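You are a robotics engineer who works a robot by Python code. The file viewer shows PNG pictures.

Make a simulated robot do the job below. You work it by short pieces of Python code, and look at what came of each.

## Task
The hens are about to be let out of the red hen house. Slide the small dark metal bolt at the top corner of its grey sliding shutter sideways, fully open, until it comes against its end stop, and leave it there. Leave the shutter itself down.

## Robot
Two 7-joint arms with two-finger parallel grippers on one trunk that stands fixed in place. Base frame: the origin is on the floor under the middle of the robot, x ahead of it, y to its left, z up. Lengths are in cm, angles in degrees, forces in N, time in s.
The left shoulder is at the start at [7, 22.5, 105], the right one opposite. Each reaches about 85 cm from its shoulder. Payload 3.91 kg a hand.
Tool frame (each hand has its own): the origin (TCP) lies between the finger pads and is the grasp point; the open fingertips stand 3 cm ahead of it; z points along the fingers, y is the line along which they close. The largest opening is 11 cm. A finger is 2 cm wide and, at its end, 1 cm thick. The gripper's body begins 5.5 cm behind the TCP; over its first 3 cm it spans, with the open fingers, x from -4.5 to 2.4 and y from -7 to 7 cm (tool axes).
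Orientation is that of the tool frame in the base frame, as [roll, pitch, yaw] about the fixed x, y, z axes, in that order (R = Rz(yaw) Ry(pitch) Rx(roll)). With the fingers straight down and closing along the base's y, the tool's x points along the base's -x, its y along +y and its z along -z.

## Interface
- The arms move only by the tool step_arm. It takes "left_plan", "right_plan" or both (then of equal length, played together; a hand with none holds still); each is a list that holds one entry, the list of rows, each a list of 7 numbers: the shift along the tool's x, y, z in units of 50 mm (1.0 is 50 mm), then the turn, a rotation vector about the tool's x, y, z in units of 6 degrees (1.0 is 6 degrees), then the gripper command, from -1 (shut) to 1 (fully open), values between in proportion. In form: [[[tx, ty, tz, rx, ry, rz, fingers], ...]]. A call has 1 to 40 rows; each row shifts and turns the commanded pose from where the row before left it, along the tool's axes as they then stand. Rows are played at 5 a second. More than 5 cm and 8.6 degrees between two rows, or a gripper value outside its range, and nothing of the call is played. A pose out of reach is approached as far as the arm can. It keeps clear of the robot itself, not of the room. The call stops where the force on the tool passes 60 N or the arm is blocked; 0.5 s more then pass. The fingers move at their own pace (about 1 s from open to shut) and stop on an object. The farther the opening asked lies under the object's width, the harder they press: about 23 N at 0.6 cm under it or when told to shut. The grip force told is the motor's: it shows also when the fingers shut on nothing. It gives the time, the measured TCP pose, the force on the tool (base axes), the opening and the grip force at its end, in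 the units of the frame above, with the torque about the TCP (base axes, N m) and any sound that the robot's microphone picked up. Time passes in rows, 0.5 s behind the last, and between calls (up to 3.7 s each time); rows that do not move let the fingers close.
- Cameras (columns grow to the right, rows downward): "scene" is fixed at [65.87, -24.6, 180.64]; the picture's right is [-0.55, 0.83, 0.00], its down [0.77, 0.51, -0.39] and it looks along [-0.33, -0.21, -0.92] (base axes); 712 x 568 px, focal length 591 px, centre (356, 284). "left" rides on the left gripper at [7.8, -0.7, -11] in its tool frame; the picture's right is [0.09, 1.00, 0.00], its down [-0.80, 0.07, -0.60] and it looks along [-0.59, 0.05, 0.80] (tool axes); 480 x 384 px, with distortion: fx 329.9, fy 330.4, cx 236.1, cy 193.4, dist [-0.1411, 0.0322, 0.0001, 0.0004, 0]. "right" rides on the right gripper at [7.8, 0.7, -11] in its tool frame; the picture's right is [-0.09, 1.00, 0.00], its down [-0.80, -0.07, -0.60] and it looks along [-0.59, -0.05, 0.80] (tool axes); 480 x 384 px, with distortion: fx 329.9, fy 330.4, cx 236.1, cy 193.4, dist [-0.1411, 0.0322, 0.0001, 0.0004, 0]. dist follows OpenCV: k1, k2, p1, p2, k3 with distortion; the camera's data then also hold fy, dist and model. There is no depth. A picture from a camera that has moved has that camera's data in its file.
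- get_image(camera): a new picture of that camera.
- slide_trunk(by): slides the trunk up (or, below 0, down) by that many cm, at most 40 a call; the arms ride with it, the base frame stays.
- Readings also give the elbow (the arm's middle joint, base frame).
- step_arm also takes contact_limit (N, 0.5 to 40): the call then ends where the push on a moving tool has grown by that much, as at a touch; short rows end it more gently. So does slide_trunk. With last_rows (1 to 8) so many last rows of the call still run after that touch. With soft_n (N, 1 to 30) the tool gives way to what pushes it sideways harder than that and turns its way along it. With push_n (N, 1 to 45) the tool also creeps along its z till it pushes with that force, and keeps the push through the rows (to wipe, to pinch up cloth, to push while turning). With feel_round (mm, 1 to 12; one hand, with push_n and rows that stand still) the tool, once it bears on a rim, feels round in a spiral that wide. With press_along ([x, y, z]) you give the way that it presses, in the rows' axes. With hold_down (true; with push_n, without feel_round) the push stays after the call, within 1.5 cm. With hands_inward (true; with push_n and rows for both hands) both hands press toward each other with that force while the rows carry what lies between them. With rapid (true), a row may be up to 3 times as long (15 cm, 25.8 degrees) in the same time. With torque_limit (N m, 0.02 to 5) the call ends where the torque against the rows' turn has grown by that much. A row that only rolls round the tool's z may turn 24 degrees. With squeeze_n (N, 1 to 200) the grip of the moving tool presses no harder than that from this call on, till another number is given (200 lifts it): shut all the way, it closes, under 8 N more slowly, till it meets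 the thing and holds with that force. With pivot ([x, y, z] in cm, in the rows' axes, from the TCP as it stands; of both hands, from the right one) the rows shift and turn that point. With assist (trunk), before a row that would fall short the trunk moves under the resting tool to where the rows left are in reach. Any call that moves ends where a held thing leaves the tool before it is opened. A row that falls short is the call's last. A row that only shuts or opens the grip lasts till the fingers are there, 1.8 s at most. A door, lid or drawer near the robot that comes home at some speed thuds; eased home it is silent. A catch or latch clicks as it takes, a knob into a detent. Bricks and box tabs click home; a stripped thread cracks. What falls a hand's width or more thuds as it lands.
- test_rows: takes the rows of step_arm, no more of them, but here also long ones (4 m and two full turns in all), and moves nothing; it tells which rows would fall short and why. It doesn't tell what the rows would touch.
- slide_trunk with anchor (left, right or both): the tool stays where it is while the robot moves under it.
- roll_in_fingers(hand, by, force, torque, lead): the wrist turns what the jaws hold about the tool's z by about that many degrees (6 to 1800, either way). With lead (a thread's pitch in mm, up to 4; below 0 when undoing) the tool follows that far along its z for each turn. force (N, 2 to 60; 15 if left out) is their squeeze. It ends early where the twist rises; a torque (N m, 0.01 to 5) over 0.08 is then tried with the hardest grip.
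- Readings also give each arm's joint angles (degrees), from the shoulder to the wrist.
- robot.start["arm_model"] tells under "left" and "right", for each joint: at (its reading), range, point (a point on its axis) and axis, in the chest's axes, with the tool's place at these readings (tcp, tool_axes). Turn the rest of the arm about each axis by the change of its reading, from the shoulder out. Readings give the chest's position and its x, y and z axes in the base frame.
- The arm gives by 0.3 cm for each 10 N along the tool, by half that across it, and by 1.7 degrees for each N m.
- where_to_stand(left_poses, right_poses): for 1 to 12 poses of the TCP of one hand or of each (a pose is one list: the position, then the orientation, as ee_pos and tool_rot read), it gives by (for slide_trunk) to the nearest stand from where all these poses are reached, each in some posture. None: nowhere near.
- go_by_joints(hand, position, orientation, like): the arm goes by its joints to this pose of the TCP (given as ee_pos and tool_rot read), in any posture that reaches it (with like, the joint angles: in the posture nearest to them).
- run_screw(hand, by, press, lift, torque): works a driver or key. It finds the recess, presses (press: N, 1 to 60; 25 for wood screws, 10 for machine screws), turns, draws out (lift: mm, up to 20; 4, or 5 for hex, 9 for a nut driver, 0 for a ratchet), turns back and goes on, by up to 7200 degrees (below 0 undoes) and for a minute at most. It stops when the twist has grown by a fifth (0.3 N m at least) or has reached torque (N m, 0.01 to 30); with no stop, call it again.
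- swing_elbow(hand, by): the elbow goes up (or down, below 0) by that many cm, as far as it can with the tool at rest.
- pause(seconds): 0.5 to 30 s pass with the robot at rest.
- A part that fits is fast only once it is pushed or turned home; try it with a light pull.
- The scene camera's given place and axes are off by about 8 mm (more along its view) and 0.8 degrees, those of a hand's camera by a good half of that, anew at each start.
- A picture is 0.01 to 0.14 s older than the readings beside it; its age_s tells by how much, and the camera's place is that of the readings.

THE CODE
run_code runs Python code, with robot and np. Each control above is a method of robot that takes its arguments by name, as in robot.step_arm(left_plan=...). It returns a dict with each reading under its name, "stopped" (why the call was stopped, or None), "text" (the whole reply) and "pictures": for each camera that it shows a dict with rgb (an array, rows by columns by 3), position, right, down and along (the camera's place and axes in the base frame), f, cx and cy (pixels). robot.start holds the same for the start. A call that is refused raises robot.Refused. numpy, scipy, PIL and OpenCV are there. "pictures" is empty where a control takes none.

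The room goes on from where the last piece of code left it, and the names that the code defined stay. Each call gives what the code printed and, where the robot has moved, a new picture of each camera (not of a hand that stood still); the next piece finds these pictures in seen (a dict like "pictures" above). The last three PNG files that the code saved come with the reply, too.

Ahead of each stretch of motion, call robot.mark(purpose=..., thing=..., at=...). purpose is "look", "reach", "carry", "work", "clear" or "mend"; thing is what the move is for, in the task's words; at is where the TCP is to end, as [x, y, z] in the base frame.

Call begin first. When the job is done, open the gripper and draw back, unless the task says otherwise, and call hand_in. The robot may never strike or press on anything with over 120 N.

Request:
begin()

```text
The code runs in /workdir/runs/start0.
time_s: 0.0
left_ee_pos: [30.67, -3.08, 104.79]
left_tool_rot: [180.0, -0.1, -179.9]
left_wrist_force: [0.2, 0.4, -0.2]
left_torque: [-0.01, -0.02, 0.0]
left_width: 11.0
left_gripper_force: 0.1
left_joint angles: [142.9, 11.7, -89.4, 106.9, -83.7, 52.6, -171.3]
left_elbow: [24.98, 26.14, 128.74]
right_ee_pos: [40.02, -45.42, 100.41]
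right_tool_rot: [179.9, -0.1, 180.0]
right_wrist_force: [-0.1, 0.6, -0.3]
right_torque: [0.0, -0.01, 0.0]
right_width: 10.99
right_gripper_force: 0.1
right_joint angles: [-2.9, 134.1, 6.1, 98.3, -83.9, 43.6, 104.5]
right_elbow: [10.02, -43.73, 126.11]
trunk travel left (down, up): [-54.5, 39.5]
chest position: [0.28, -0.13, 105.01]
chest axes: [[1.0, 0.0002, -0.0029], [-0.0002, 1.0, 0.0019], [0.0029, -0.0019, 1.0]]
at 0 s; pictures: scene, right, left
```

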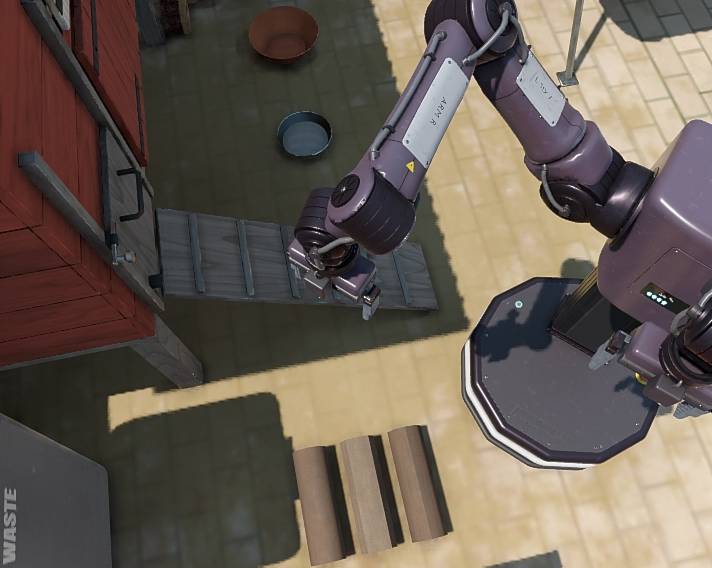

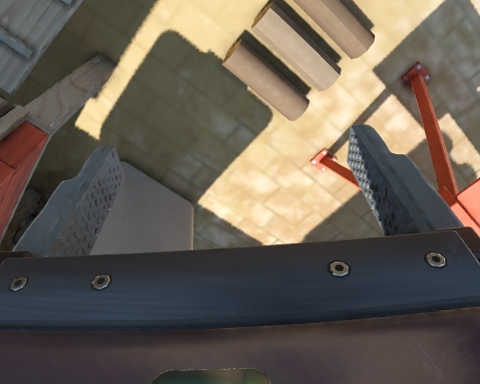

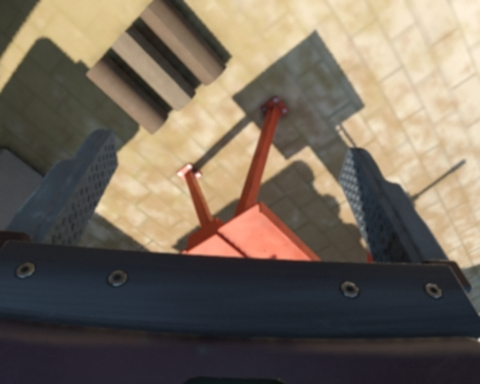

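```python
from PIL import Image
import json
print(robot.start.keys())
p=robot.start['pictures']
for k,v in p.items():
    print(k,{a:b for a,b in v.items() if a!='rgb'})
print(robot.start['arm_model'])
im=Image.fromarray(p['scene']['rgb'])
im.crop((0,100,220,380)).resize((880,1120),Image.LANCZOS).save('a.png')
im.crop((85,215,175,305)).resize((900,900),Image.BICUBIC).save('b.png')
```

```text
dict_keys(['stopped', 'text', 'time_s', 'left_ee_pos', 'left_tool_rot', 'left_wrist_force', 'left_torque', 'left_width', 'left_gripper_force', 'left_joint angles', 'left_elbow', 'right_ee_pos', 'right_tool_rot', 'right_wrist_force', 'right_torque', 'right_width', 'right_gripper_force', 'right_joint angles', 'right_elbow', 'trunk travel left (down, up)', 'chest position', 'chest axes', 'pictures', 'arm_model'])
scene {'position': array([ 65.87, -24.6 , 180.64]), 'right': array([-0.5512,  0.8344,  0.    ]), 'down': array([ 0.7683,  0.5075, -0.3901]), 'along': array([-0.3255, -0.215 , -0.9208]), 'f': 591.1, 'cx': 356.0, 'cy': 284.0, 'age_s': 0.123}
right {'position': array([ 32.19, -44.8 , 111.56]), 'right': array([8.790e-02, 9.962e-01, 7.000e-04]), 'down': array([ 0.8025, -0.0712,  0.5923]), 'along': array([ 0.5901, -0.0515, -0.8056]), 'f': 329.9, 'cx': 236.1, 'cy': 193.4, 'fy': 330.4, 'dist': array([-1.411e-01,  3.220e-02,  1.000e-04,  4.000e-04,  0.000e+00]), 'model': 'radial', 'age_s': 0.131}
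left {'position': array([ 22.88,  -3.67, 115.77]), 'right': array([-0.0874,  0.9962,  0.0019]), 'down': array([0.8013, 0.0692, 0.5942]), 'along': array([ 0.5918,  0.0535, -0.8043]), 'f': 329.9, 'cx': 236.1, 'cy': 193.4, 'fy': 330.4, 'dist': array([-1.411e-01,  3.220e-02,  1.000e-04,  4.000e-04,  0.000e+00]), 'model': 'radial', 'age_s': 0.121}
{'left': {'at': [142.88, 11.66, -89.4, 106.86, -83.68, 52.63, -171.35], 'range': [[-66.0, 170.0], [-23.0, 147.0], [-147.0, 147.0], [2.0, 144.0], [-84.0, 84.0], [-115.0, 115.0], [-172.0, 172.0]], 'point': [[6.69, 15.7, 0.01], [6.69, 22.7, 0.0], [11.99, 24.53, 7.04], [24.58, 26.84, 23.8], [23.99, -1.72, 23.56], [29.91, -2.63, 19.04], [29.93, -2.64, 13.54]], 'axis': [[0.0, -1.0, 0.0019], [-0.7992, 0.0011, 0.6011], [-0.5887, -0.2035, -0.7823], [0.8004, -0.0114, -0.5994], [-0.5962, 0.0891, -0.7979], [0.1503, 0.9886, -0.0019], [-0.0049, 0.0027, 1.0]], 'slides': [False, False, False, False, False, False, False], 'tcp': [30.0, -2.68, 0.04], 'tool_axes': [[-1.0, -0.0002, -0.0049], [-0.0002, 1.0, -0.0027], [0.0049, -0.0027, -1.0]]}, 'right': {'at': [-2.95, 134.06, 6.12, 98.35, -83.86, 43.62, 104.5], 'range': [[-66.0, 170.0], [-23.0, 147.0], [-147.0, 147.0], [2.0, 144.0], [-84.0, 84.0], [-115.0, 115.0], [-172.0, 172.0]], 'point': [[6.69, -15.3, 0.07], [6.69, -22.3, 0.08], [7.0, -28.76, 6.34], [9.7, -43.68, 21.01], [38.02, -40.02, 20.31], [39.35, -45.04, 14.9], [39.37, -45.05, 9.4]], 'axis': [[0.0, -1.0, 0.0019], [-0.9988, 0.0001, 0.0485], [0.0337, -0.7174, 0.6959], [-0.0718, 0.6927, 0.7176], [0.1781, -0.699, 0.6926], [0.9681, 0.2506, 0.004], [0.0049, -0.0026, -1.0]], 'slides': [False, False, False, False, False, False, False], 'tcp': [39.44, -45.09, -4.1], 'tool_axes': [[-1.0, -0.0002, -0.0049], [-0.0002, 1.0, -0.0026], [0.0049, -0.0026, -1.0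]]}}
at 0 s; pictures: a.png, b.png
```

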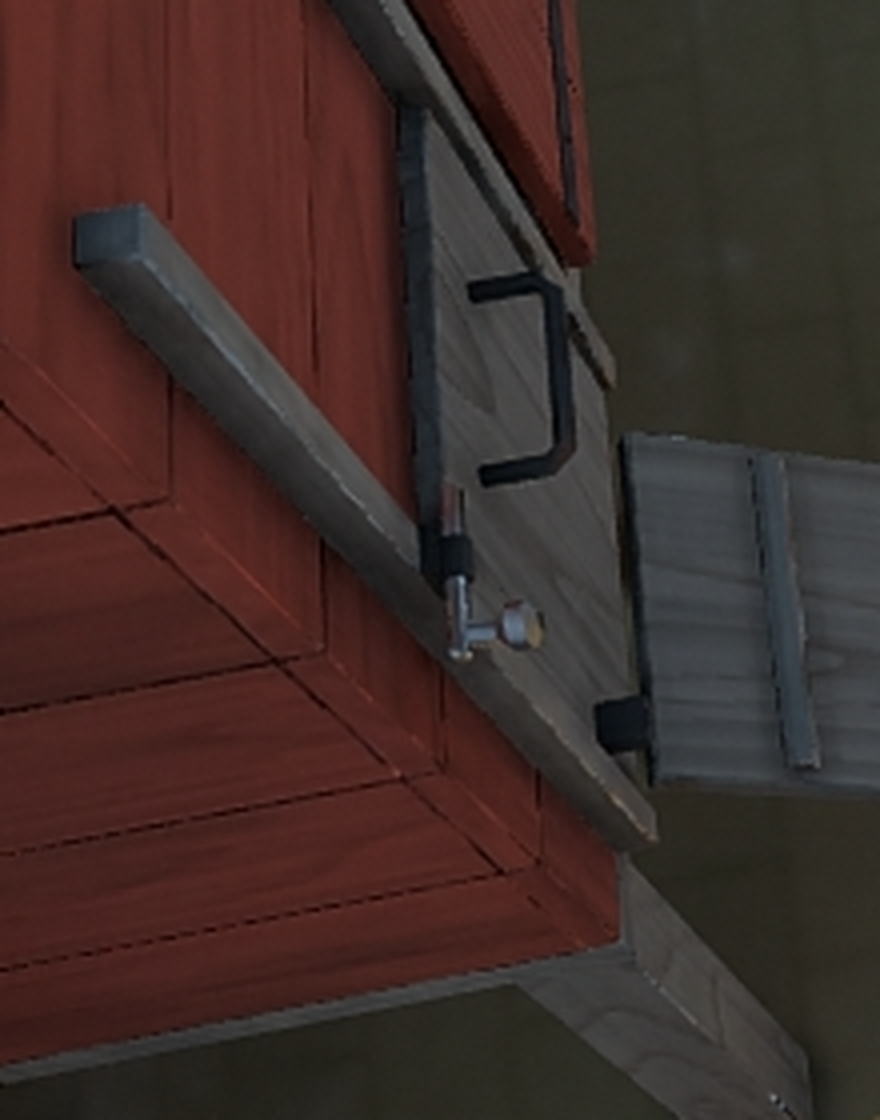

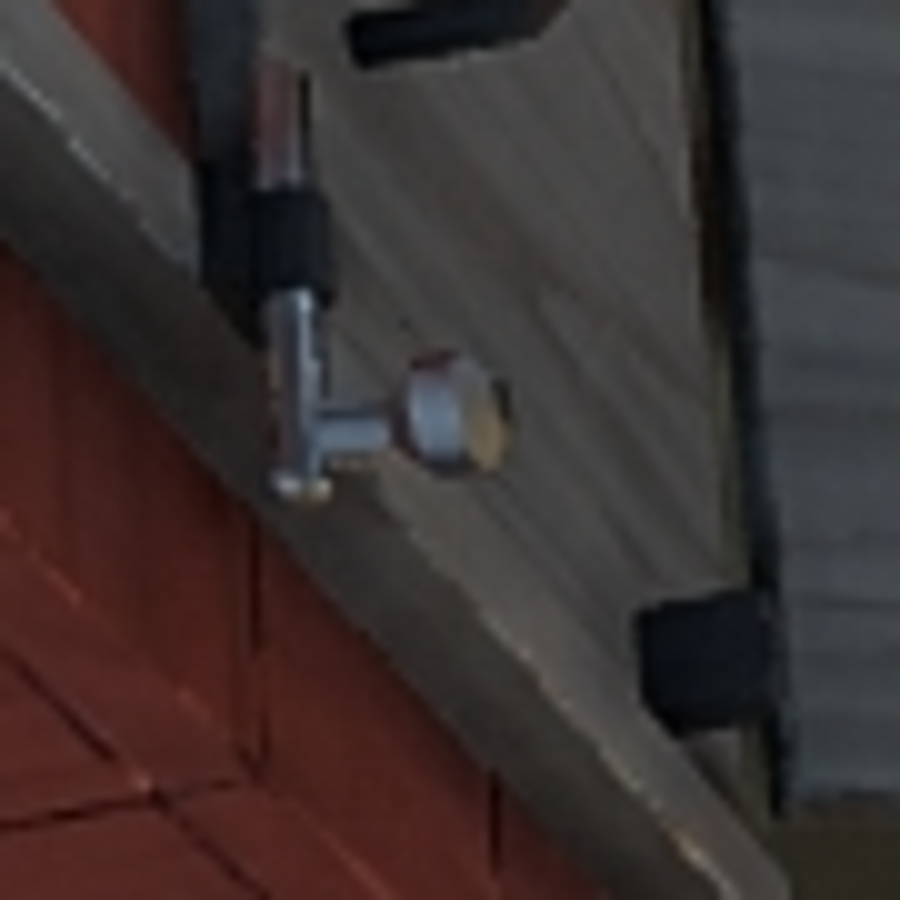

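```python
import cv2
from scipy.spatial.transform import Rotation as Rot
def ray(c,u,v):
    if 'dist' in c:
        K=np.array([[c['f'],0,c['cx']],[0,c['fy'],c['cy']],[0,0,1]])
        x,y=cv2.undistortPoints(np.array([[[u,v]]],float),K,np.array(c['dist']))[0,0]
    else:
        x,y=(u-c['cx'])/c['f'],(v-c['cy'])/c['f']
    d=np.array(c['along'])+x*np.array(c['right'])+y*np.array(c['down'])
    return np.array(c['position']),d/np.linalg.norm(d)
def atz(c,u,v,z):
    o,d=ray(c,u,v); return o+d*(z-o[2])/d[2]
def proj(c,P):
    q=np.array(P,float)-c['position']
    x,y=q@c['right']/(q@c['along']),q@c['down']/(q@c['along'])
    if 'dist' in c:
        k1,k2,p1,p2,k3=c['dist']; r2=x*x+y*y; s=1+k1*r2+k2*r2*r2
        x,y=x*s+2*p1*x*y+p2*(r2+2*x*x),y*s+p1*(r2+2*y*y)+2*p2*x*y
        return np.array([c['cx']+c['f']*x,c['cy']+c['fy']*y])
    return np.array([c['cx']+c['f']*x,c['cy']+c['f']*y])
def tri(rs):
    A=np.zeros((3,3));b=np.zeros(3)
    for o,d in rs:
        M=np.eye(3)-np.outer(d,d);A+=M;b+=M@o
    P=np.linalg.solve(A,b)
    return P,[np.linalg.norm(np.cross(P-o,d)) for o,d in rs]
np.set_printoptions(precision=2,suppress=True)
S=p['scene'];Rr=p['right']
im.crop((110,280,230,400)).resize((960,960),Image.BICUBIC).point(lambda x:min(255,x*2)).save('a.png')
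Image.fromarray(Rr['rgb']).crop((0,0,160,260)).resize((800,1300),Image.BICUBIC).save('b.png')
im.crop((0,0,200,200)).resize((1000,1000),Image.BICUBIC).point(lambda x:min(255,x*2)).save('c.png')
for uv in [(203,383),(202,361),(180,388)]:
    print(uv,atz(S,*uv,0))
for uv in [(114,63),(100,54),(98,96)]:
    print(uv,atz(Rr,*uv,0))
# horizontal lines
for a,b in [((107.5,128),(111,218)),((0,368),(155,335)),((156,209),(163,295)),((41,100),(42.5,224))]:
    d=atz(S,*b,60)-atz(S,*a,60);print(d,np.degrees(np.arctan2(d[1],d[0])))
for z in (60,70,80,90,100): print(z,atz(S,130,256.5,z))
```

```text
(203, 383) [ 55.95 -87.98   0.  ]
(202, 361) [ 50.66 -92.7    0.  ]
(180, 388) [ 61.09 -92.91   0.  ]
(114, 63) [ 56.14 -88.07   0.  ]
(100, 54) [ 52.58 -92.04   0.  ]
(98, 96) [ 66.76 -97.13   0.  ]
[18.6  18.29  0.  ] 44.52510880979947
[-23.36  22.25   0.  ] 136.39390584201053
[15.68 15.64  0.  ] 44.91674545618275
[25.67 26.32  0.  ] 45.72029938719823
60 [ 45.76 -99.13  60.  ]
70 [ 47.42 -92.95  70.  ]
80 [ 49.09 -86.77  80.  ]
90 [ 50.76 -80.59  90.  ]
100 [ 52.42 -74.42 100.  ]
at 0 s; pictures: a.png, b.png, c.png
```

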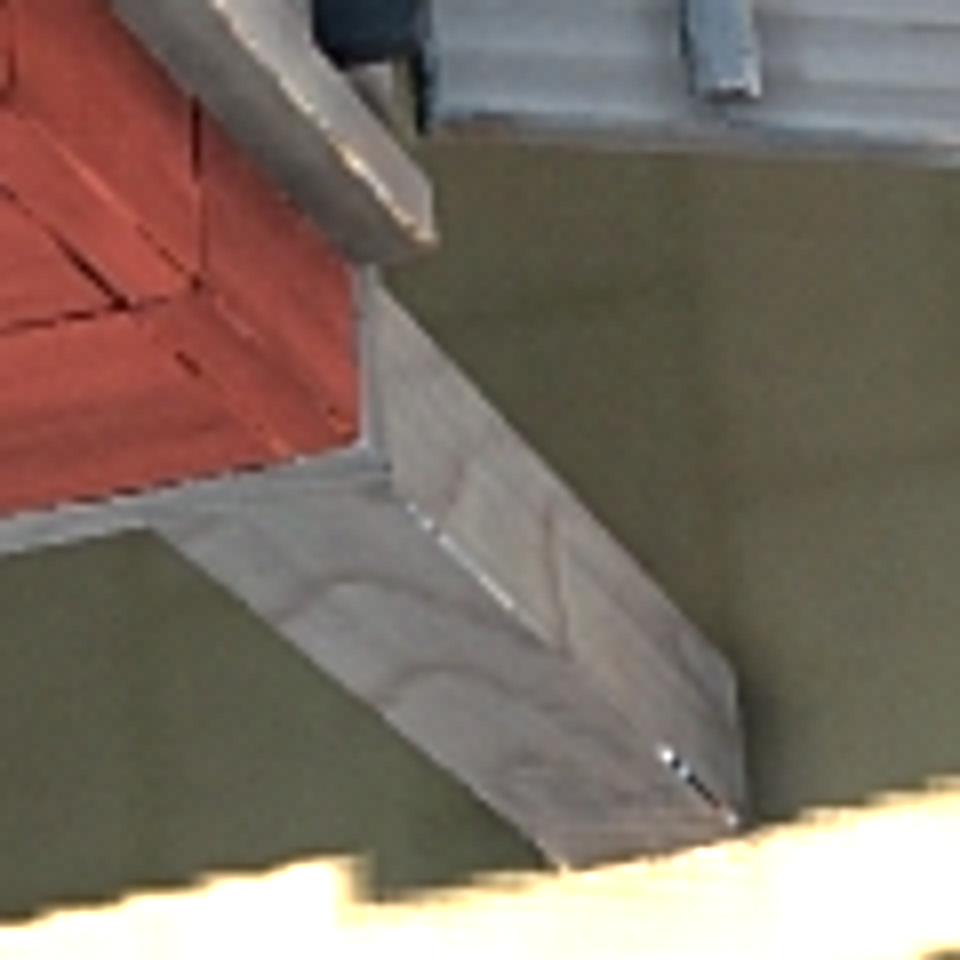

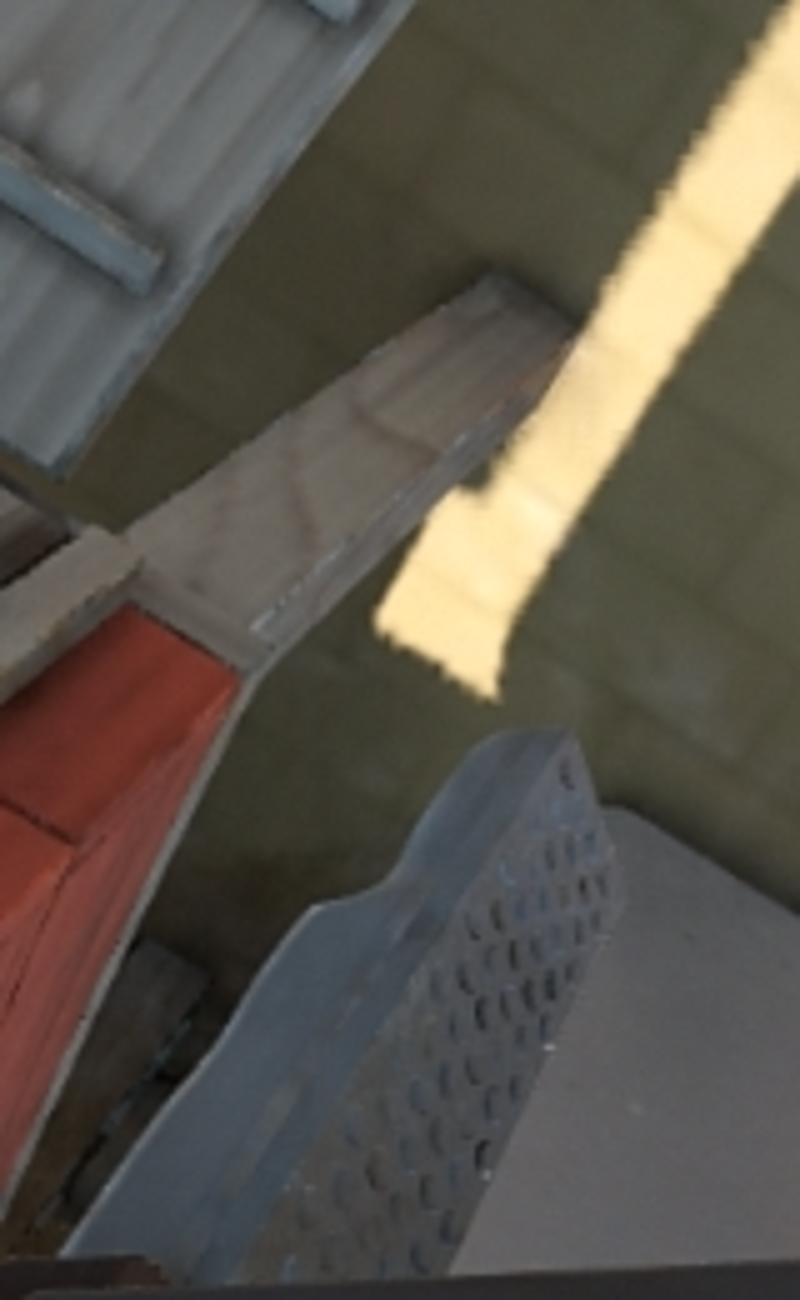

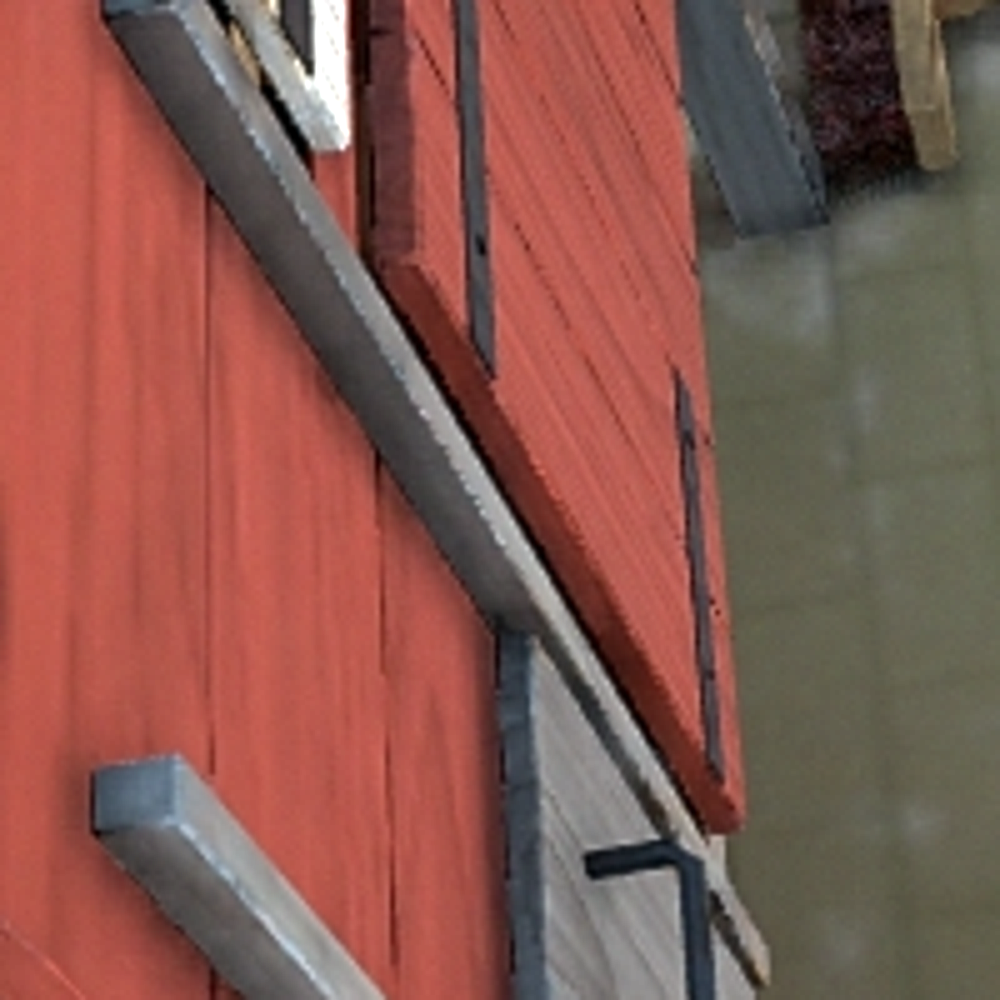

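```python
a=np.radians(45.3); t=np.array([np.cos(a),np.sin(a),0]); n=np.array([-np.sin(a),np.cos(a),0]); up=np.array([0,0,1.])
O=np.array([56,-88,0.])
def W(P): q=P-O; return np.array([q@t,q@n,q[2]])
def atn(c,u,v,k):
    o,d=ray(c,u,v); return o+d*(k-(o-O)@n)/(d@n)
for nm,s,r in [('wall corner',(155,335),(48,135.5)),('runner bottom',(164.5,310),(28,112.5)),('ramp corner',(163.3,295.5),(12,96)),('cleat',(203.5,291.5),(32,52))]:
    P,e=tri([ray(S,*s),ray(Rr,*r)]);print(nm,P,W(P),e)
print('runner top',W(atn(S,18.5,166,-0.5)));z=atn(S,18.5,166,-0.5)[2]
for uv in [(35.5,164),(35.5,151)]: print(W(atz(S,*uv,z)))
for k in (2.5,3,3.5,4):
    P=atn(S,115,264,k); print(k,W(P),[W(atz(S,*uv,P[2])) for uv in [(113,221),(114,234),(114.5,245),(129,256.5),(133.5,257)]],atz(S,130,256.5,P[2]))
def Rof(rpy): return Rot.from_euler('xyz',rpy,degrees=True).as_matrix()
def rows_to(p0,R0,p1,R1,g0,g1,N=None,ease=True,vs=4.0,vr=7.0):
    p0=np.array(p0,float);p1=np.array(p1,float)
    rv=Rot.from_matrix(R0.T@R1).as_rotvec()
    if N is None: N=int(np.ceil(max(np.linalg.norm(p1-p0)/vs,np.degrees(np.linalg.norm(rv))/vr,1)*(1.5 if ease else 1)))
    rows=[];pp=p0;RR=R0
    for i in range(1,N+1):
        s=i/N
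        if ease: s=s*s*(3-2*s)
        pi=p0+(p1-p0)*s;Ri=R0@Rot.from_rotvec(rv*s).as_matrix()
        rows.append([*(RR.T@(pi-pp)/5),*(np.degrees(Rot.from_matrix(RR.T@Ri).as_rotvec())/6),g0+(g1-g0)*s])
        pp,RR=pi,Ri
    return [[float(x) for x in r] for r in rows]
K0=np.array([49.5,-85.3,82.5])
st=robot.start
for nm,x in [('cam up',up),('cam down',-up),('cam -t',-t),('cam +t',t)]:
    R1=np.column_stack([x,np.cross(-n,x),-n])
    rows=rows_to(st['right_ee_pos'],Rof(st['right_tool_rot']),K0+12*n,R1,1,0)+rows_to(K0+12*n,R1,K0,R1,0,0)+rows_to(K0,R1,K0+4*t,R1,0,0)
    print(nm,len(rows),robot.test_rows(right_plan=[rows[:40]])['text'])
```

```text
wall corner [ 56.42 -84.63  54.49] [ 2.69  2.07 54.49] [np.float64(0.09530378470456134), np.float64(0.09530378470454212)]
runner bottom [ 50.85 -86.23  55.4 ] [-2.36  4.9  55.4 ] [np.float64(0.18607585792375606), np.float64(0.1860758579237851)]
ramp corner [ 47.97 -90.09  52.8 ] [-7.14  4.24 52.8 ] [np.float64(0.21702618641773114), np.float64(0.21702618641777152)]
cleat [ 41.25 -84.76  49.  ] [-8.08 12.76 49.  ] [np.float64(0.1067682280139925), np.float64(0.1067682280139595)]
runner top [ -6.63  -0.5  107.84]
[ -6.47   1.93 107.84]
[ -8.81   1.93 107.84]
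2.5 [-3.67  2.5  78.76] [array([-13.15,   2.58,  78.76]), array([-10.2 ,   2.63,  78.76]), array([-7.77,  2.61, 78.76]), array([-4.72,  5.19, 78.76]), array([-4.44,  6.03, 78.76])] [ 48.88 -87.54  78.76]
3 [-2.88  3.   80.21] [array([-12.22,   3.08,  80.21]), array([-9.32,  3.13, 80.21]), array([-6.92,  3.1 , 80.21]), array([-3.91,  5.66, 80.21]), array([-3.63,  6.48, 80.21])] [ 49.13 -86.64  80.21]
3.5 [-2.08  3.5  81.66] [array([-11.29,   3.58,  81.66]), array([-8.43,  3.63, 81.66]), array([-6.07,  3.6 , 81.66]), array([-3.1 ,  6.12, 81.66]), array([-2.83,  6.93, 81.66])] [ 49.37 -85.75  81.66]
4 [-1.29  4.   83.11] [array([-10.36,   4.08,  83.11]), array([-7.54,  4.12, 83.11]), array([-5.21,  4.1 , 83.11]), array([-2.29,  6.58, 83.11]), array([-2.02,  7.38, 83.11])] [ 49.61 -84.85  83.11]
cam up 39 every row is in reach
cam down 29 every row is in reach
cam -t 29 every row is in reach
cam +t 39 right hand would fall short: row 31, 33, 34, 35, 36, 37, 38, 39 (row 31: joint 3, 7 at its end (1 is at the shoulder); short by 0.5 cm and 1.0 degrees; another posture of the arm reaches the last pose; with assist the robot looks for a place from which the rows are in reach)
at 0 s; pictures: scene
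```

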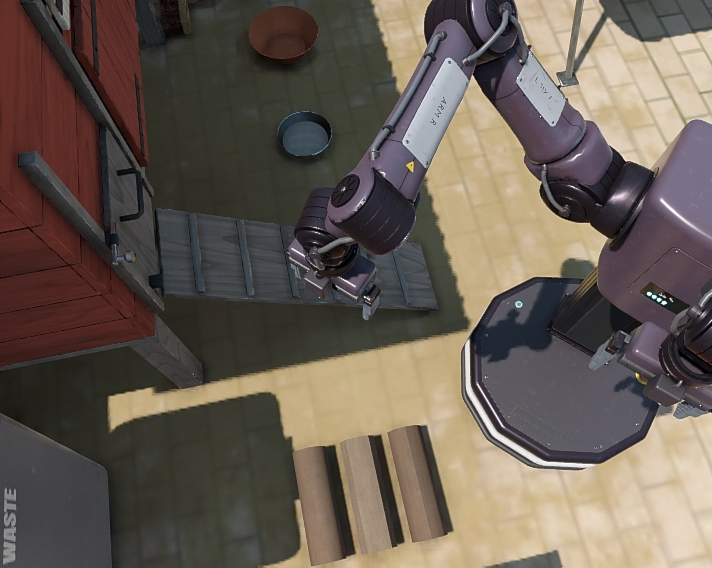

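```python
K0=np.array([49.8,-84.2,84.])
RG=np.column_stack([-up,np.cross(-n,-up),-n])
P1=K0+12*n
rows=rows_to(st['right_ee_pos'],Rof(st['right_tool_rot']),P1,RG,1,-0.1,N=19)
print(np.max([np.linalg.norm(r[3:6])*6 for r in rows]),robot.test_rows(right_plan=[rows])['text'])
robot.mark(purpose='reach',thing='knob of the bolt on the shutter',at=[float(x) for x in P1])
r=robot.step_arm(right_plan=[rows]);print(r['text'])
```

```text
7.764096316821484 every row is in reach
time_s: 4.9
left_ee_pos: [30.65, -3.13, 104.8]
left_tool_rot: [180.0, -0.1, -179.9]
left_wrist_force: [-0.7, 0.5, 0.5]
left_torque: [-0.01, -0.02, 0.03]
left_width: 11.0
left_gripper_force: 0.1
left_joint angles: [142.9, 11.7, -89.5, 106.8, -83.7, 52.7, -171.5]
left_elbow: [24.98, 26.14, 128.74]
right_ee_pos: [41.22, -75.7, 84.28]
right_tool_rot: [-146.4, 89.9, 169.1]
right_wrist_force: [-0.6, 0.4, 0.1]
right_torque: [0.0, 0.0, -0.02]
right_width: 5.1
right_gripper_force: 0.0
right_joint angles: [44.0, 101.0, -97.8, 87.5, 46.3, -34.7, 101.8]
right_elbow: [4.29, -52.19, 107.53]
right joints allow a turn about the tool's z of: [70.0, -280.0]
trunk travel left (down, up): [-54.5, 39.5]
chest position: [0.28, -0.24, 104.95]
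chest axes: [[1.0, 0.0, -0.0024], [0.0, 1.0, 0.0027], [0.0024, -0.0027, 1.0]]
at 5 s; pictures: scene, right
```

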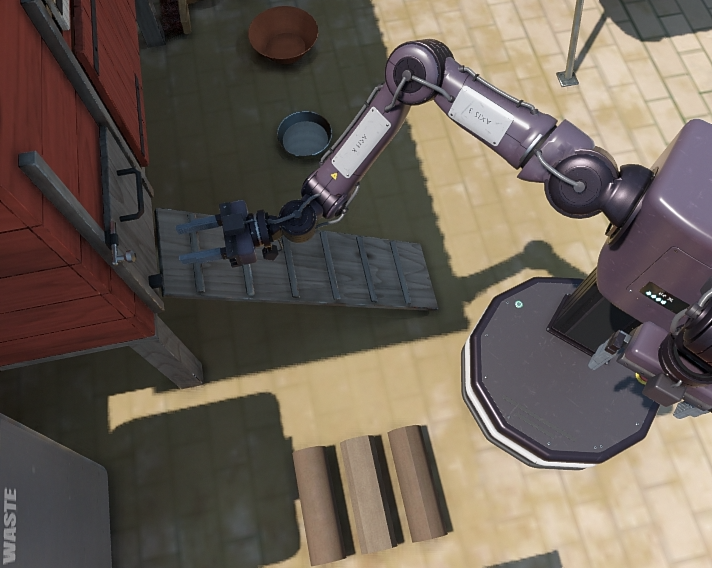

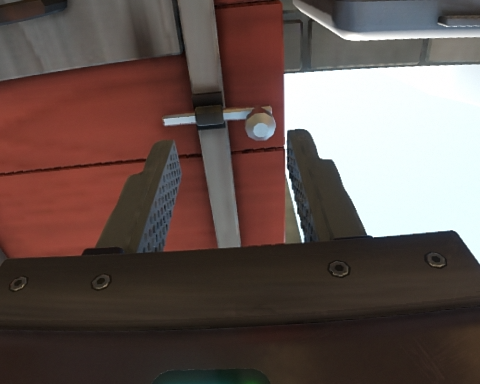

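```python
S1=seen['scene'];H1=seen['right'];r1=r
Image.fromarray(H1['rgb']).crop((150,70,330,180)).resize((1440,880),Image.BICUBIC).save('a.png')
Image.fromarray(S1['rgb']).crop((95,195,255,295)).resize((1440,900),Image.BICUBIC).point(lambda x:min(255,x*2)).save('b.png')
for nm,s,h in [('knob face',(133.5,257.3),(260.5,130)),('rod tip',(113,221),(164,121)),('rod end',(115.3,264),(272,112.5)),('guide',(117,239),(210,117))]:
    P,e=tri([ray(S1,*s),ray(H1,*h)]);print(nm,P,W(P),np.array(e))
print(W(np.array(r['right_ee_pos'])))
```

```text
knob face [ 49.97 -81.97  86.84] [ 0.04  8.53 86.84] [0.05 0.05]
rod tip [ 46.75 -89.73  86.96] [-7.74  5.36 86.96] [0.15 0.15]
rod end [ 52.87 -83.49  87.  ] [ 1.    5.39 87.  ] [0.14 0.14]
guide [ 49.07 -86.7   86.8 ] [-3.95  5.84 86.8 ] [0.19 0.19]
[-1.65 19.16 84.28]
at 5 s; pictures: a.png, b.png
```

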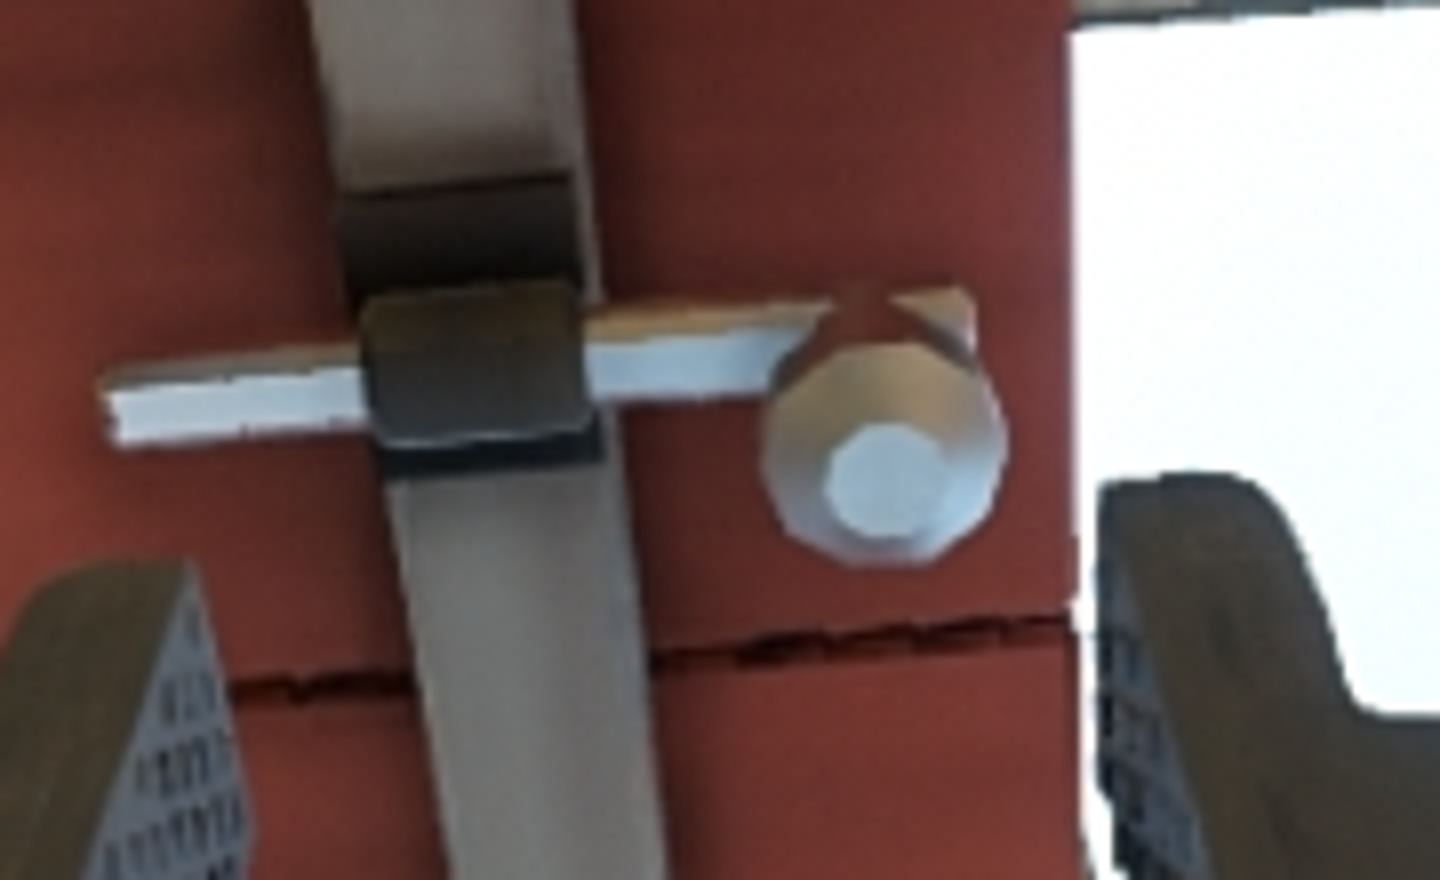

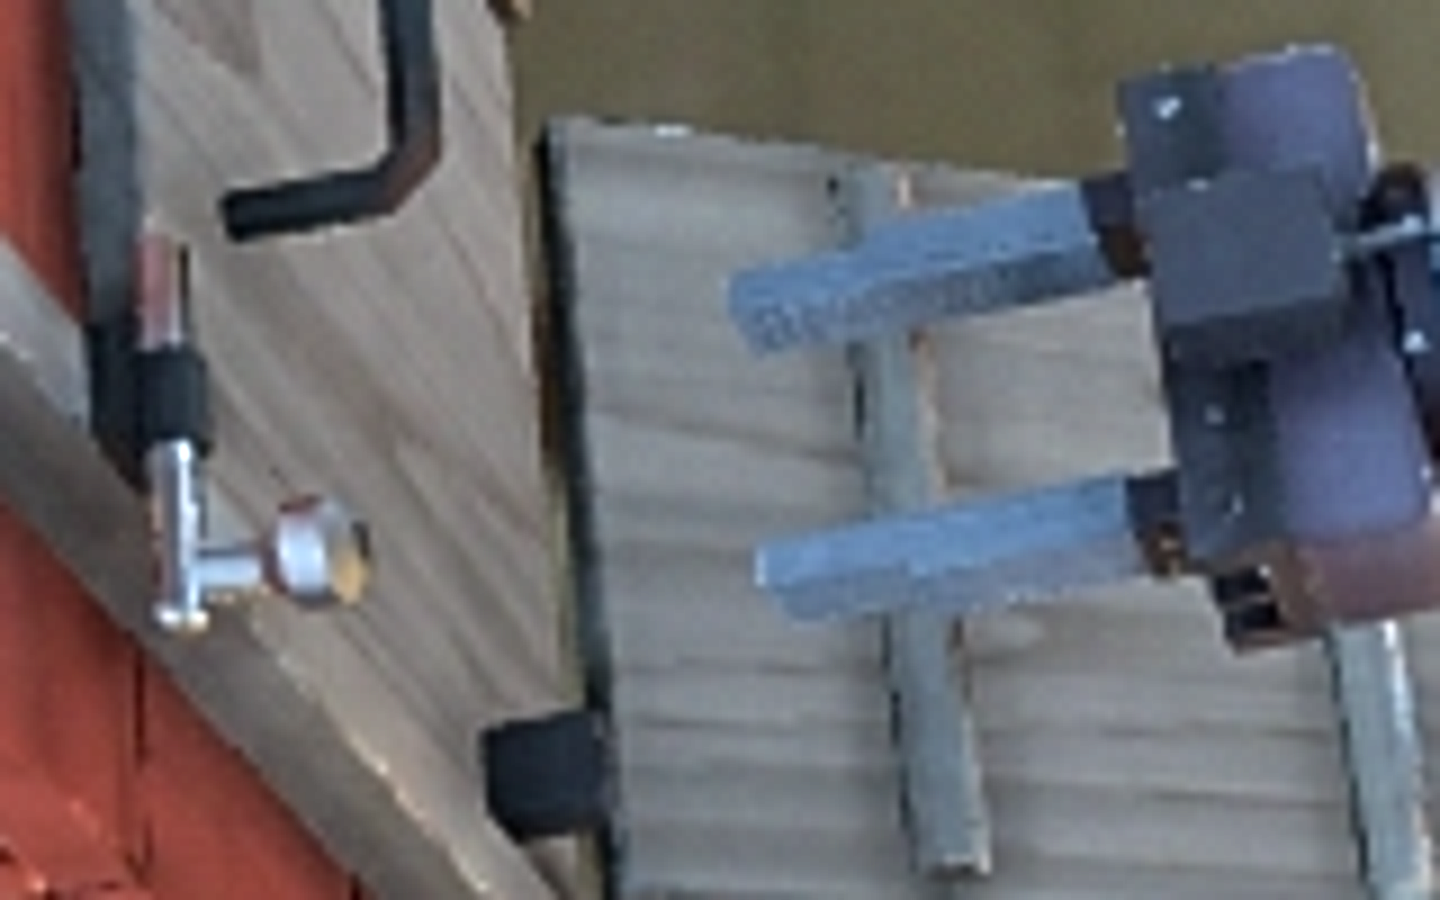

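```python
Pc=np.array(r['right_ee_pos']);Rc=Rof(r['right_tool_rot']);w=r['right_width']/2
for sy in (-1,1):
  for sx in (-1,0,1):
    P=Pc+Rc@np.array([sx*0.8,sy*w,3]);print(sy,sx,(proj(S1,P)-[95,195])*9,(proj(H1,P)-[150,70])*8)
for nm,s,h in [('tip-',(95+748/9,195+335/9),(150+192/8,70+565/8)),('tip+',(95+768/9,195+567/9),(150+1100/8,70+485/8))]:
    P,e=tri([ray(S1,*s),ray(H1,*h)]);print(nm,Rc.T@(P-Pc),np.array(e))
for nm,s,h in [('knob mid',(95+315/9,195+553/9),(150+880/8,70+425/8)),('shutter top corner',(109.5,243),(181,55))]:
    P,e=tri([ray(S1,*s),ray(H1,*h)]);print(nm,P,W(P),np.array(e))
for uv in [(150+760/8,70+445/8),(150+1008/8,70+435/8)]: print(W(atn(H1,*uv,8.1)))
for uv in [(149,276.5),(161,274),(162,286),(152,288)]: print('lug',W(atz(S1,*uv,60)))
print(W(atn(H1,181,55,3.5)),W(atn(H1,0,81,3.5)))
print(W(atn(H1,283,147,2)),W(atn(H1,0,175,2)))
```

```text
-1 -1 [743.22 341.18] [281.58 805.91]
-1 0 [754.18 359.57] [258.68 695.45]
-1 1 [764.99 377.7 ] [234.71 578.81]
1 -1 [767.31 563.78] [1099.52  744.28]
1 0 [778.3  580.96] [1099.7   630.26]
1 1 [789.14 597.91] [1099.67  509.76]
tip- [ 0.58 -3.15  3.3 ] [0.31 0.31]
tip+ [0.62 2.28 3.31] [0.36 0.36]
knob mid [ 50.32 -82.53  86.7 ] [-0.11  7.89 86.7 ] [0.15 0.15]
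shutter top corner [ 49.7  -90.14  82.48] [-5.95  2.97 82.48] [0.22 0.22]
[-1.08  8.1  86.63]
[ 1.16  8.1  86.72]
lug [-9.26  3.3  60.  ]
lug [-9.33  5.97 60.  ]
lug [-6.36  5.96 60.  ]
lug [-6.33  3.75 60.  ]
[-5.65  3.5  82.25] [-21.67   3.5   82.26]
[ 2.38  2.   91.99] [-27.98   2.    92.33]
at 5 s; pictures: none, as the robot has not moved
```

```python
def B(w): return O+w[0]*t+w[1]*n+w[2]*up
P2=B([0.15,13.2,86.7])
g=4.0/11*2-1
rows=rows_to(r['right_ee_pos'],RG,P2,RG,-0.1,g,N=6)
robot.mark(purpose='reach',thing='knob of the bolt on the shutter',at=[float(x) for x in P2])
r=robot.step_arm(right_plan=[rows]);print(r['text']);print(W(np.array(r['right_ee_pos'])))
```

```text
time_s: 6.5
left_ee_pos: [30.65, -3.12, 104.8]
left_tool_rot: [180.0, -0.1, -179.9]
left_wrist_force: [-1.2, 0.5, 0.3]
left_torque: [0.01, 0.0, -0.04]
left_width: 11.0
left_gripper_force: 0.0
left_joint angles: [142.9, 11.8, -89.4, 106.9, -83.7, 52.7, -171.4]
left_elbow: [25.03, 26.63, 128.97]
right_ee_pos: [46.72, -78.55, 86.77]
right_tool_rot: [-160.5, 89.8, 154.9]
right_wrist_force: [-1.2, 0.3, 0.2]
right_torque: [0.01, 0.0, 0.01]
right_width: 4.09
right_gripper_force: 0.1
right_joint angles: [48.4, 96.0, -90.6, 78.1, 33.8, -30.3, 103.7]
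right_elbow: [6.16, -52.52, 106.01]
right joints allow a turn about the tool's z of: [70.0, -280.0]
trunk travel left (down, up): [-54.5, 39.5]
chest position: [0.31, -0.25, 104.95]
chest axes: [[1.0, 0.0, -0.0027], [0.0, 1.0, 0.0028], [0.0027, -0.0028, 1.0]]
[ 0.19 13.24 86.77]
at 6 s; pictures: scene, right
```

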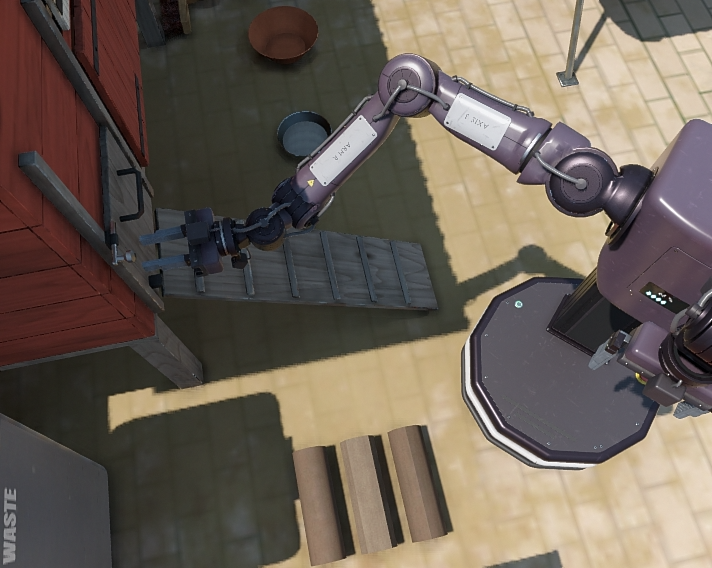

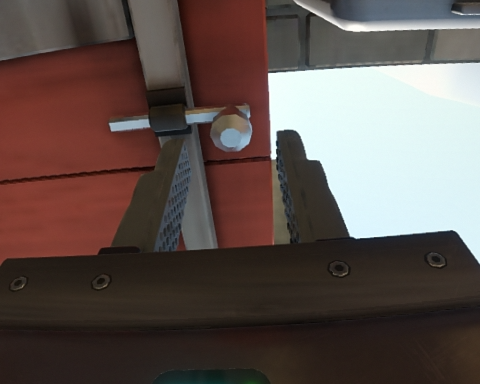

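```python
S2=seen['scene'];H2=seen['right'];r2=r
Image.fromarray(H2['rgb']).crop((100,70,340,190)).resize((1440,720),Image.BICUBIC).save('a.png')
Image.fromarray(S2['rgb']).crop((95,205,215,295)).resize((1200,900),Image.BICUBIC).point(lambda x:min(255,x*2)).save('b.png')
Pc=np.array(r['right_ee_pos']);Rc=Rof(r['right_tool_rot'])
for nm,s,h,h2 in [('knob face',(134,258.5),(260.5,130),(230.5,137)),('rod tip',(113.5,222.5),(163.5,121),(109.5,125)),('rod end',(115.8,265.5),(272,110.5),(250,110))]:
    P,e=tri([ray(S2,*s),ray(H1,*h),ray(H2,*h2)]);print(nm,W(P),Rc.T@(P-Pc),np.array(e))
    P,e=tri([ray(H1,*h),ray(H2,*h2)]);print('  hand only',W(P),np.array(e))
```

```text
knob face [ 0.05  8.58 86.72] [ 0.03 -0.14  4.66] [0.21 0.12 0.13]
  hand only [-0.04  9.19 86.48] [0.06 0.06]
rod tip [-7.68  5.41 86.77] [-0.02 -7.88  7.82] [0.01 0.09 0.09]
  hand only [-7.41  6.15 86.46] [0.06 0.06]
rod end [ 1.07  5.36 86.71] [0.03 0.87 7.88] [0.07 0.08 0.09]
  hand only [ 1.06  6.3  86.31] [0.07 0.07]
at 6 s; pictures: a.png, b.png
```

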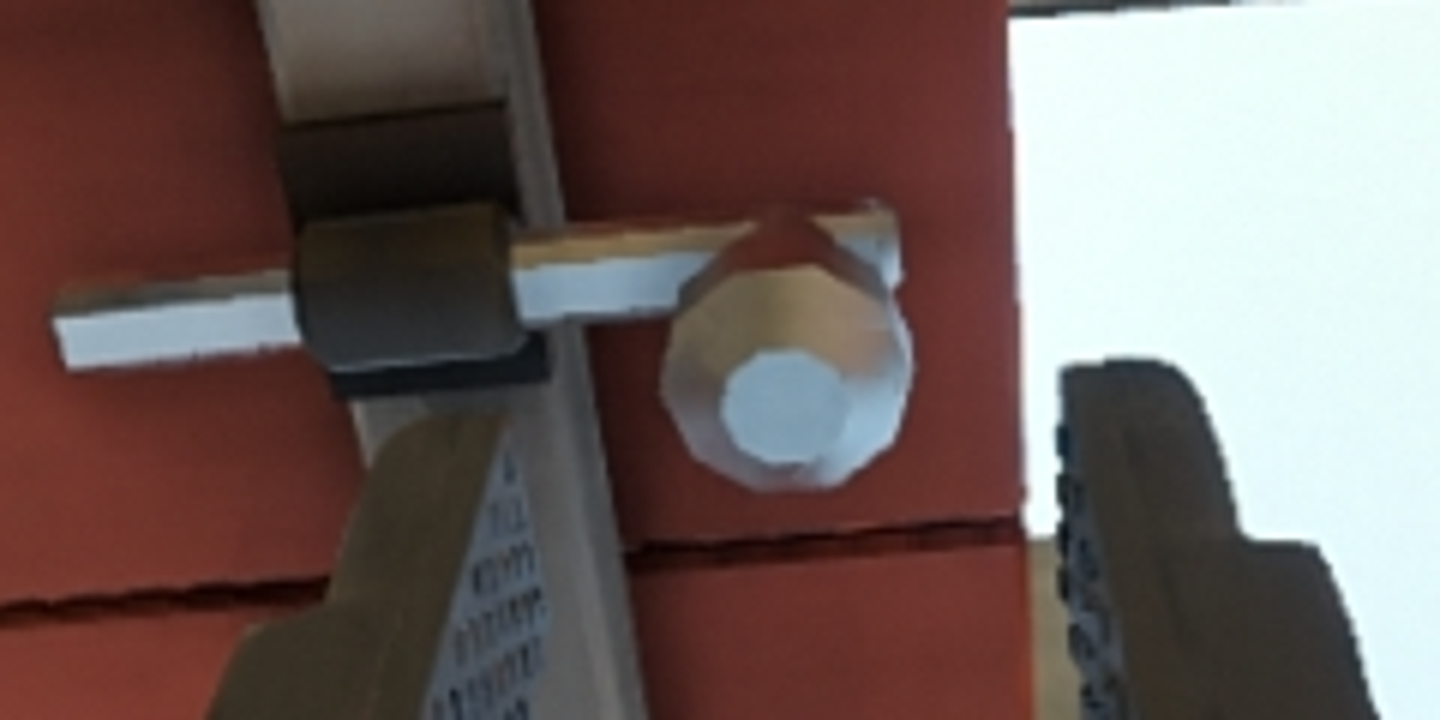

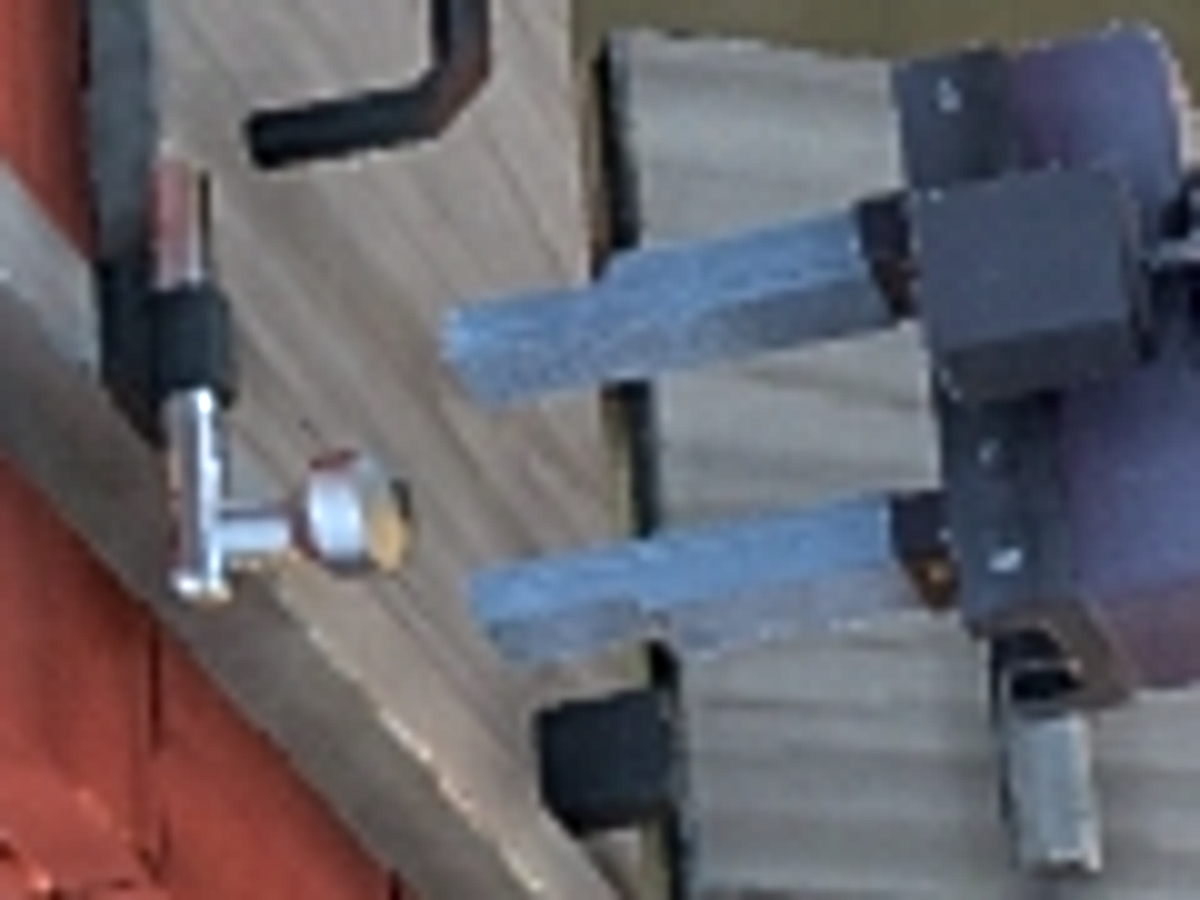

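```python
P3=B([0.12,9.6,86.68])
rows=rows_to(r['right_ee_pos'],RG,P3,RG,g,g,N=5)
robot.mark(purpose='reach',thing='knob of the bolt on the shutter',at=[float(x) for x in P3])
r=robot.step_arm(right_plan=[rows],contact_limit=8)
print(r['stopped'],W(np.array(r['right_ee_pos'])),r['right_wrist_force'])
if r['stopped'] is None:
    r=robot.step_arm(right_plan=[[[0,0,0,0,0,0,-1]]],squeeze_n=20)
    print(r['text']);print(W(np.array(r['right_ee_pos'])))
```

```text
None [-0.09  9.52 86.55] [-0.7, 0.5, 1.3]
time_s: 9.9
left_ee_pos: [30.66, -3.12, 104.8]
left_tool_rot: [180.0, -0.1, -179.9]
left_wrist_force: [-0.6, -0.4, -0.7]
left_mean force: [-0.07, -0.08, 0.01]
left_torque: [-0.02, -0.04, -0.01]
left_width: 11.0
left_gripper_force: 0.1
left_joint angles: [142.9, 11.8, -89.4, 106.9, -83.7, 52.7, -171.4]
left_elbow: [25.03, 26.63, 128.97]
right_ee_pos: [49.4, -81.19, 86.52]
right_tool_rot: [-78.0, 89.8, -122.5]
right_wrist_force: [-0.4, 2.4, 0.6]
right_mean force: [0.17, 0.37, 0.18]
right_torque: [0.0, -0.03, -0.04]
right_width: 2.15
right_gripper_force: 17.9
right_joint angles: [49.5, 90.0, -88.6, 67.6, 30.2, -26.0, 105.2]
right_elbow: [8.46, -52.61, 103.48]
right joints allow a turn about the tool's z of: [60.0, -270.0]
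trunk travel left (down, up): [-54.5, 39.5]
chest position: [0.36, -0.24, 105.0]
chest axes: [[1.0, 0.0002, -0.0029], [-0.0001, 1.0, 0.0028], [0.0029, -0.0028, 1.0]]
[ 0.2   9.48 86.52]
at 10 s; pictures: scene, right
```

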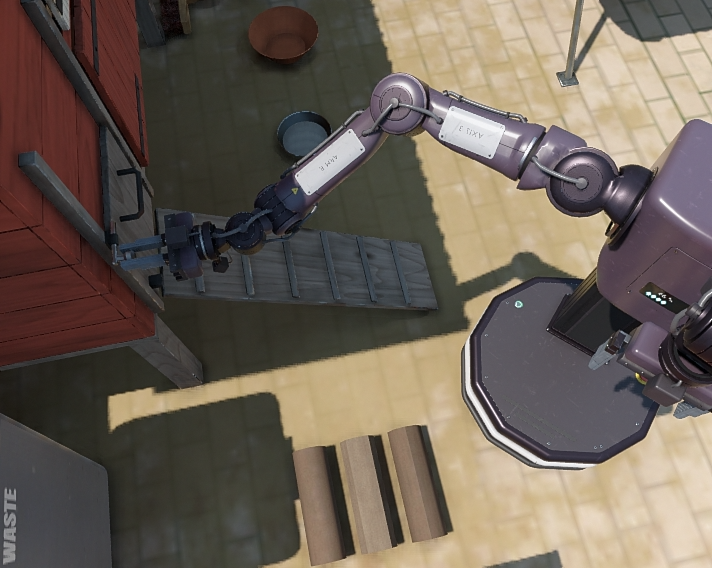

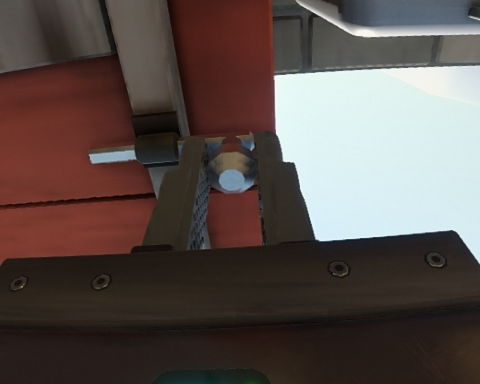

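```python
H3=seen['right'];r3=r
robot.mark(purpose='work',thing='bolt on the shutter, slid open to its end stop',at=[float(x) for x in np.array(r['right_ee_pos'])+3*t])
rows=[[0,0.05,0,0,0,0,-1]]*18
r=robot.step_arm(right_plan=[rows],contact_limit=12)
print(r['text']);F=np.array(r['right_wrist_force']);print(W(np.array(r['right_ee_pos'])),F@t,F@n,F[2])
```

```text
time_s: 13.7
left_ee_pos: [30.67, -3.04, 104.79]
left_tool_rot: [-180.0, -0.1, -179.9]
left_wrist_force: [0.0, -0.1, -0.3]
left_torque: [0.03, -0.02, -0.01]
left_width: 11.0
left_gripper_force: 0.0
left_joint angles: [142.8, 12.0, -89.5, 107.0, -83.8, 52.6, -171.5]
left_elbow: [24.9, 26.98, 128.68]
right_ee_pos: [51.26, -79.19, 86.62]
right_tool_rot: [-115.7, 89.7, -161.1]
right_wrist_force: [-3.2, -2.6, 0.3]
right_torque: [-0.07, 0.1, -0.1]
right_width: 2.15
right_gripper_force: 18.4
right_joint angles: [50.2, 88.5, -86.6, 69.9, 28.9, -29.5, 102.1]
right_elbow: [9.59, -52.28, 103.25]
right joints allow a turn about the tool's z of: [70.0, -270.0]
trunk travel left (down, up): [-54.5, 39.5]
chest position: [0.19, -0.35, 104.97]
chest axes: [[1.0, 0.0008, -0.0024], [-0.0008, 1.0, 0.0036], [0.0024, -0.0036, 1.0]]
stopped in row 17 (right hand): the force on the tool changed by as much as was asked; the commanded pose now lies on the row's line, as far along as the tool got
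[ 2.93  9.57 86.62] -4.098941681063393 0.44573208908626594 0.3
at 14 s; pictures: scene, right
```

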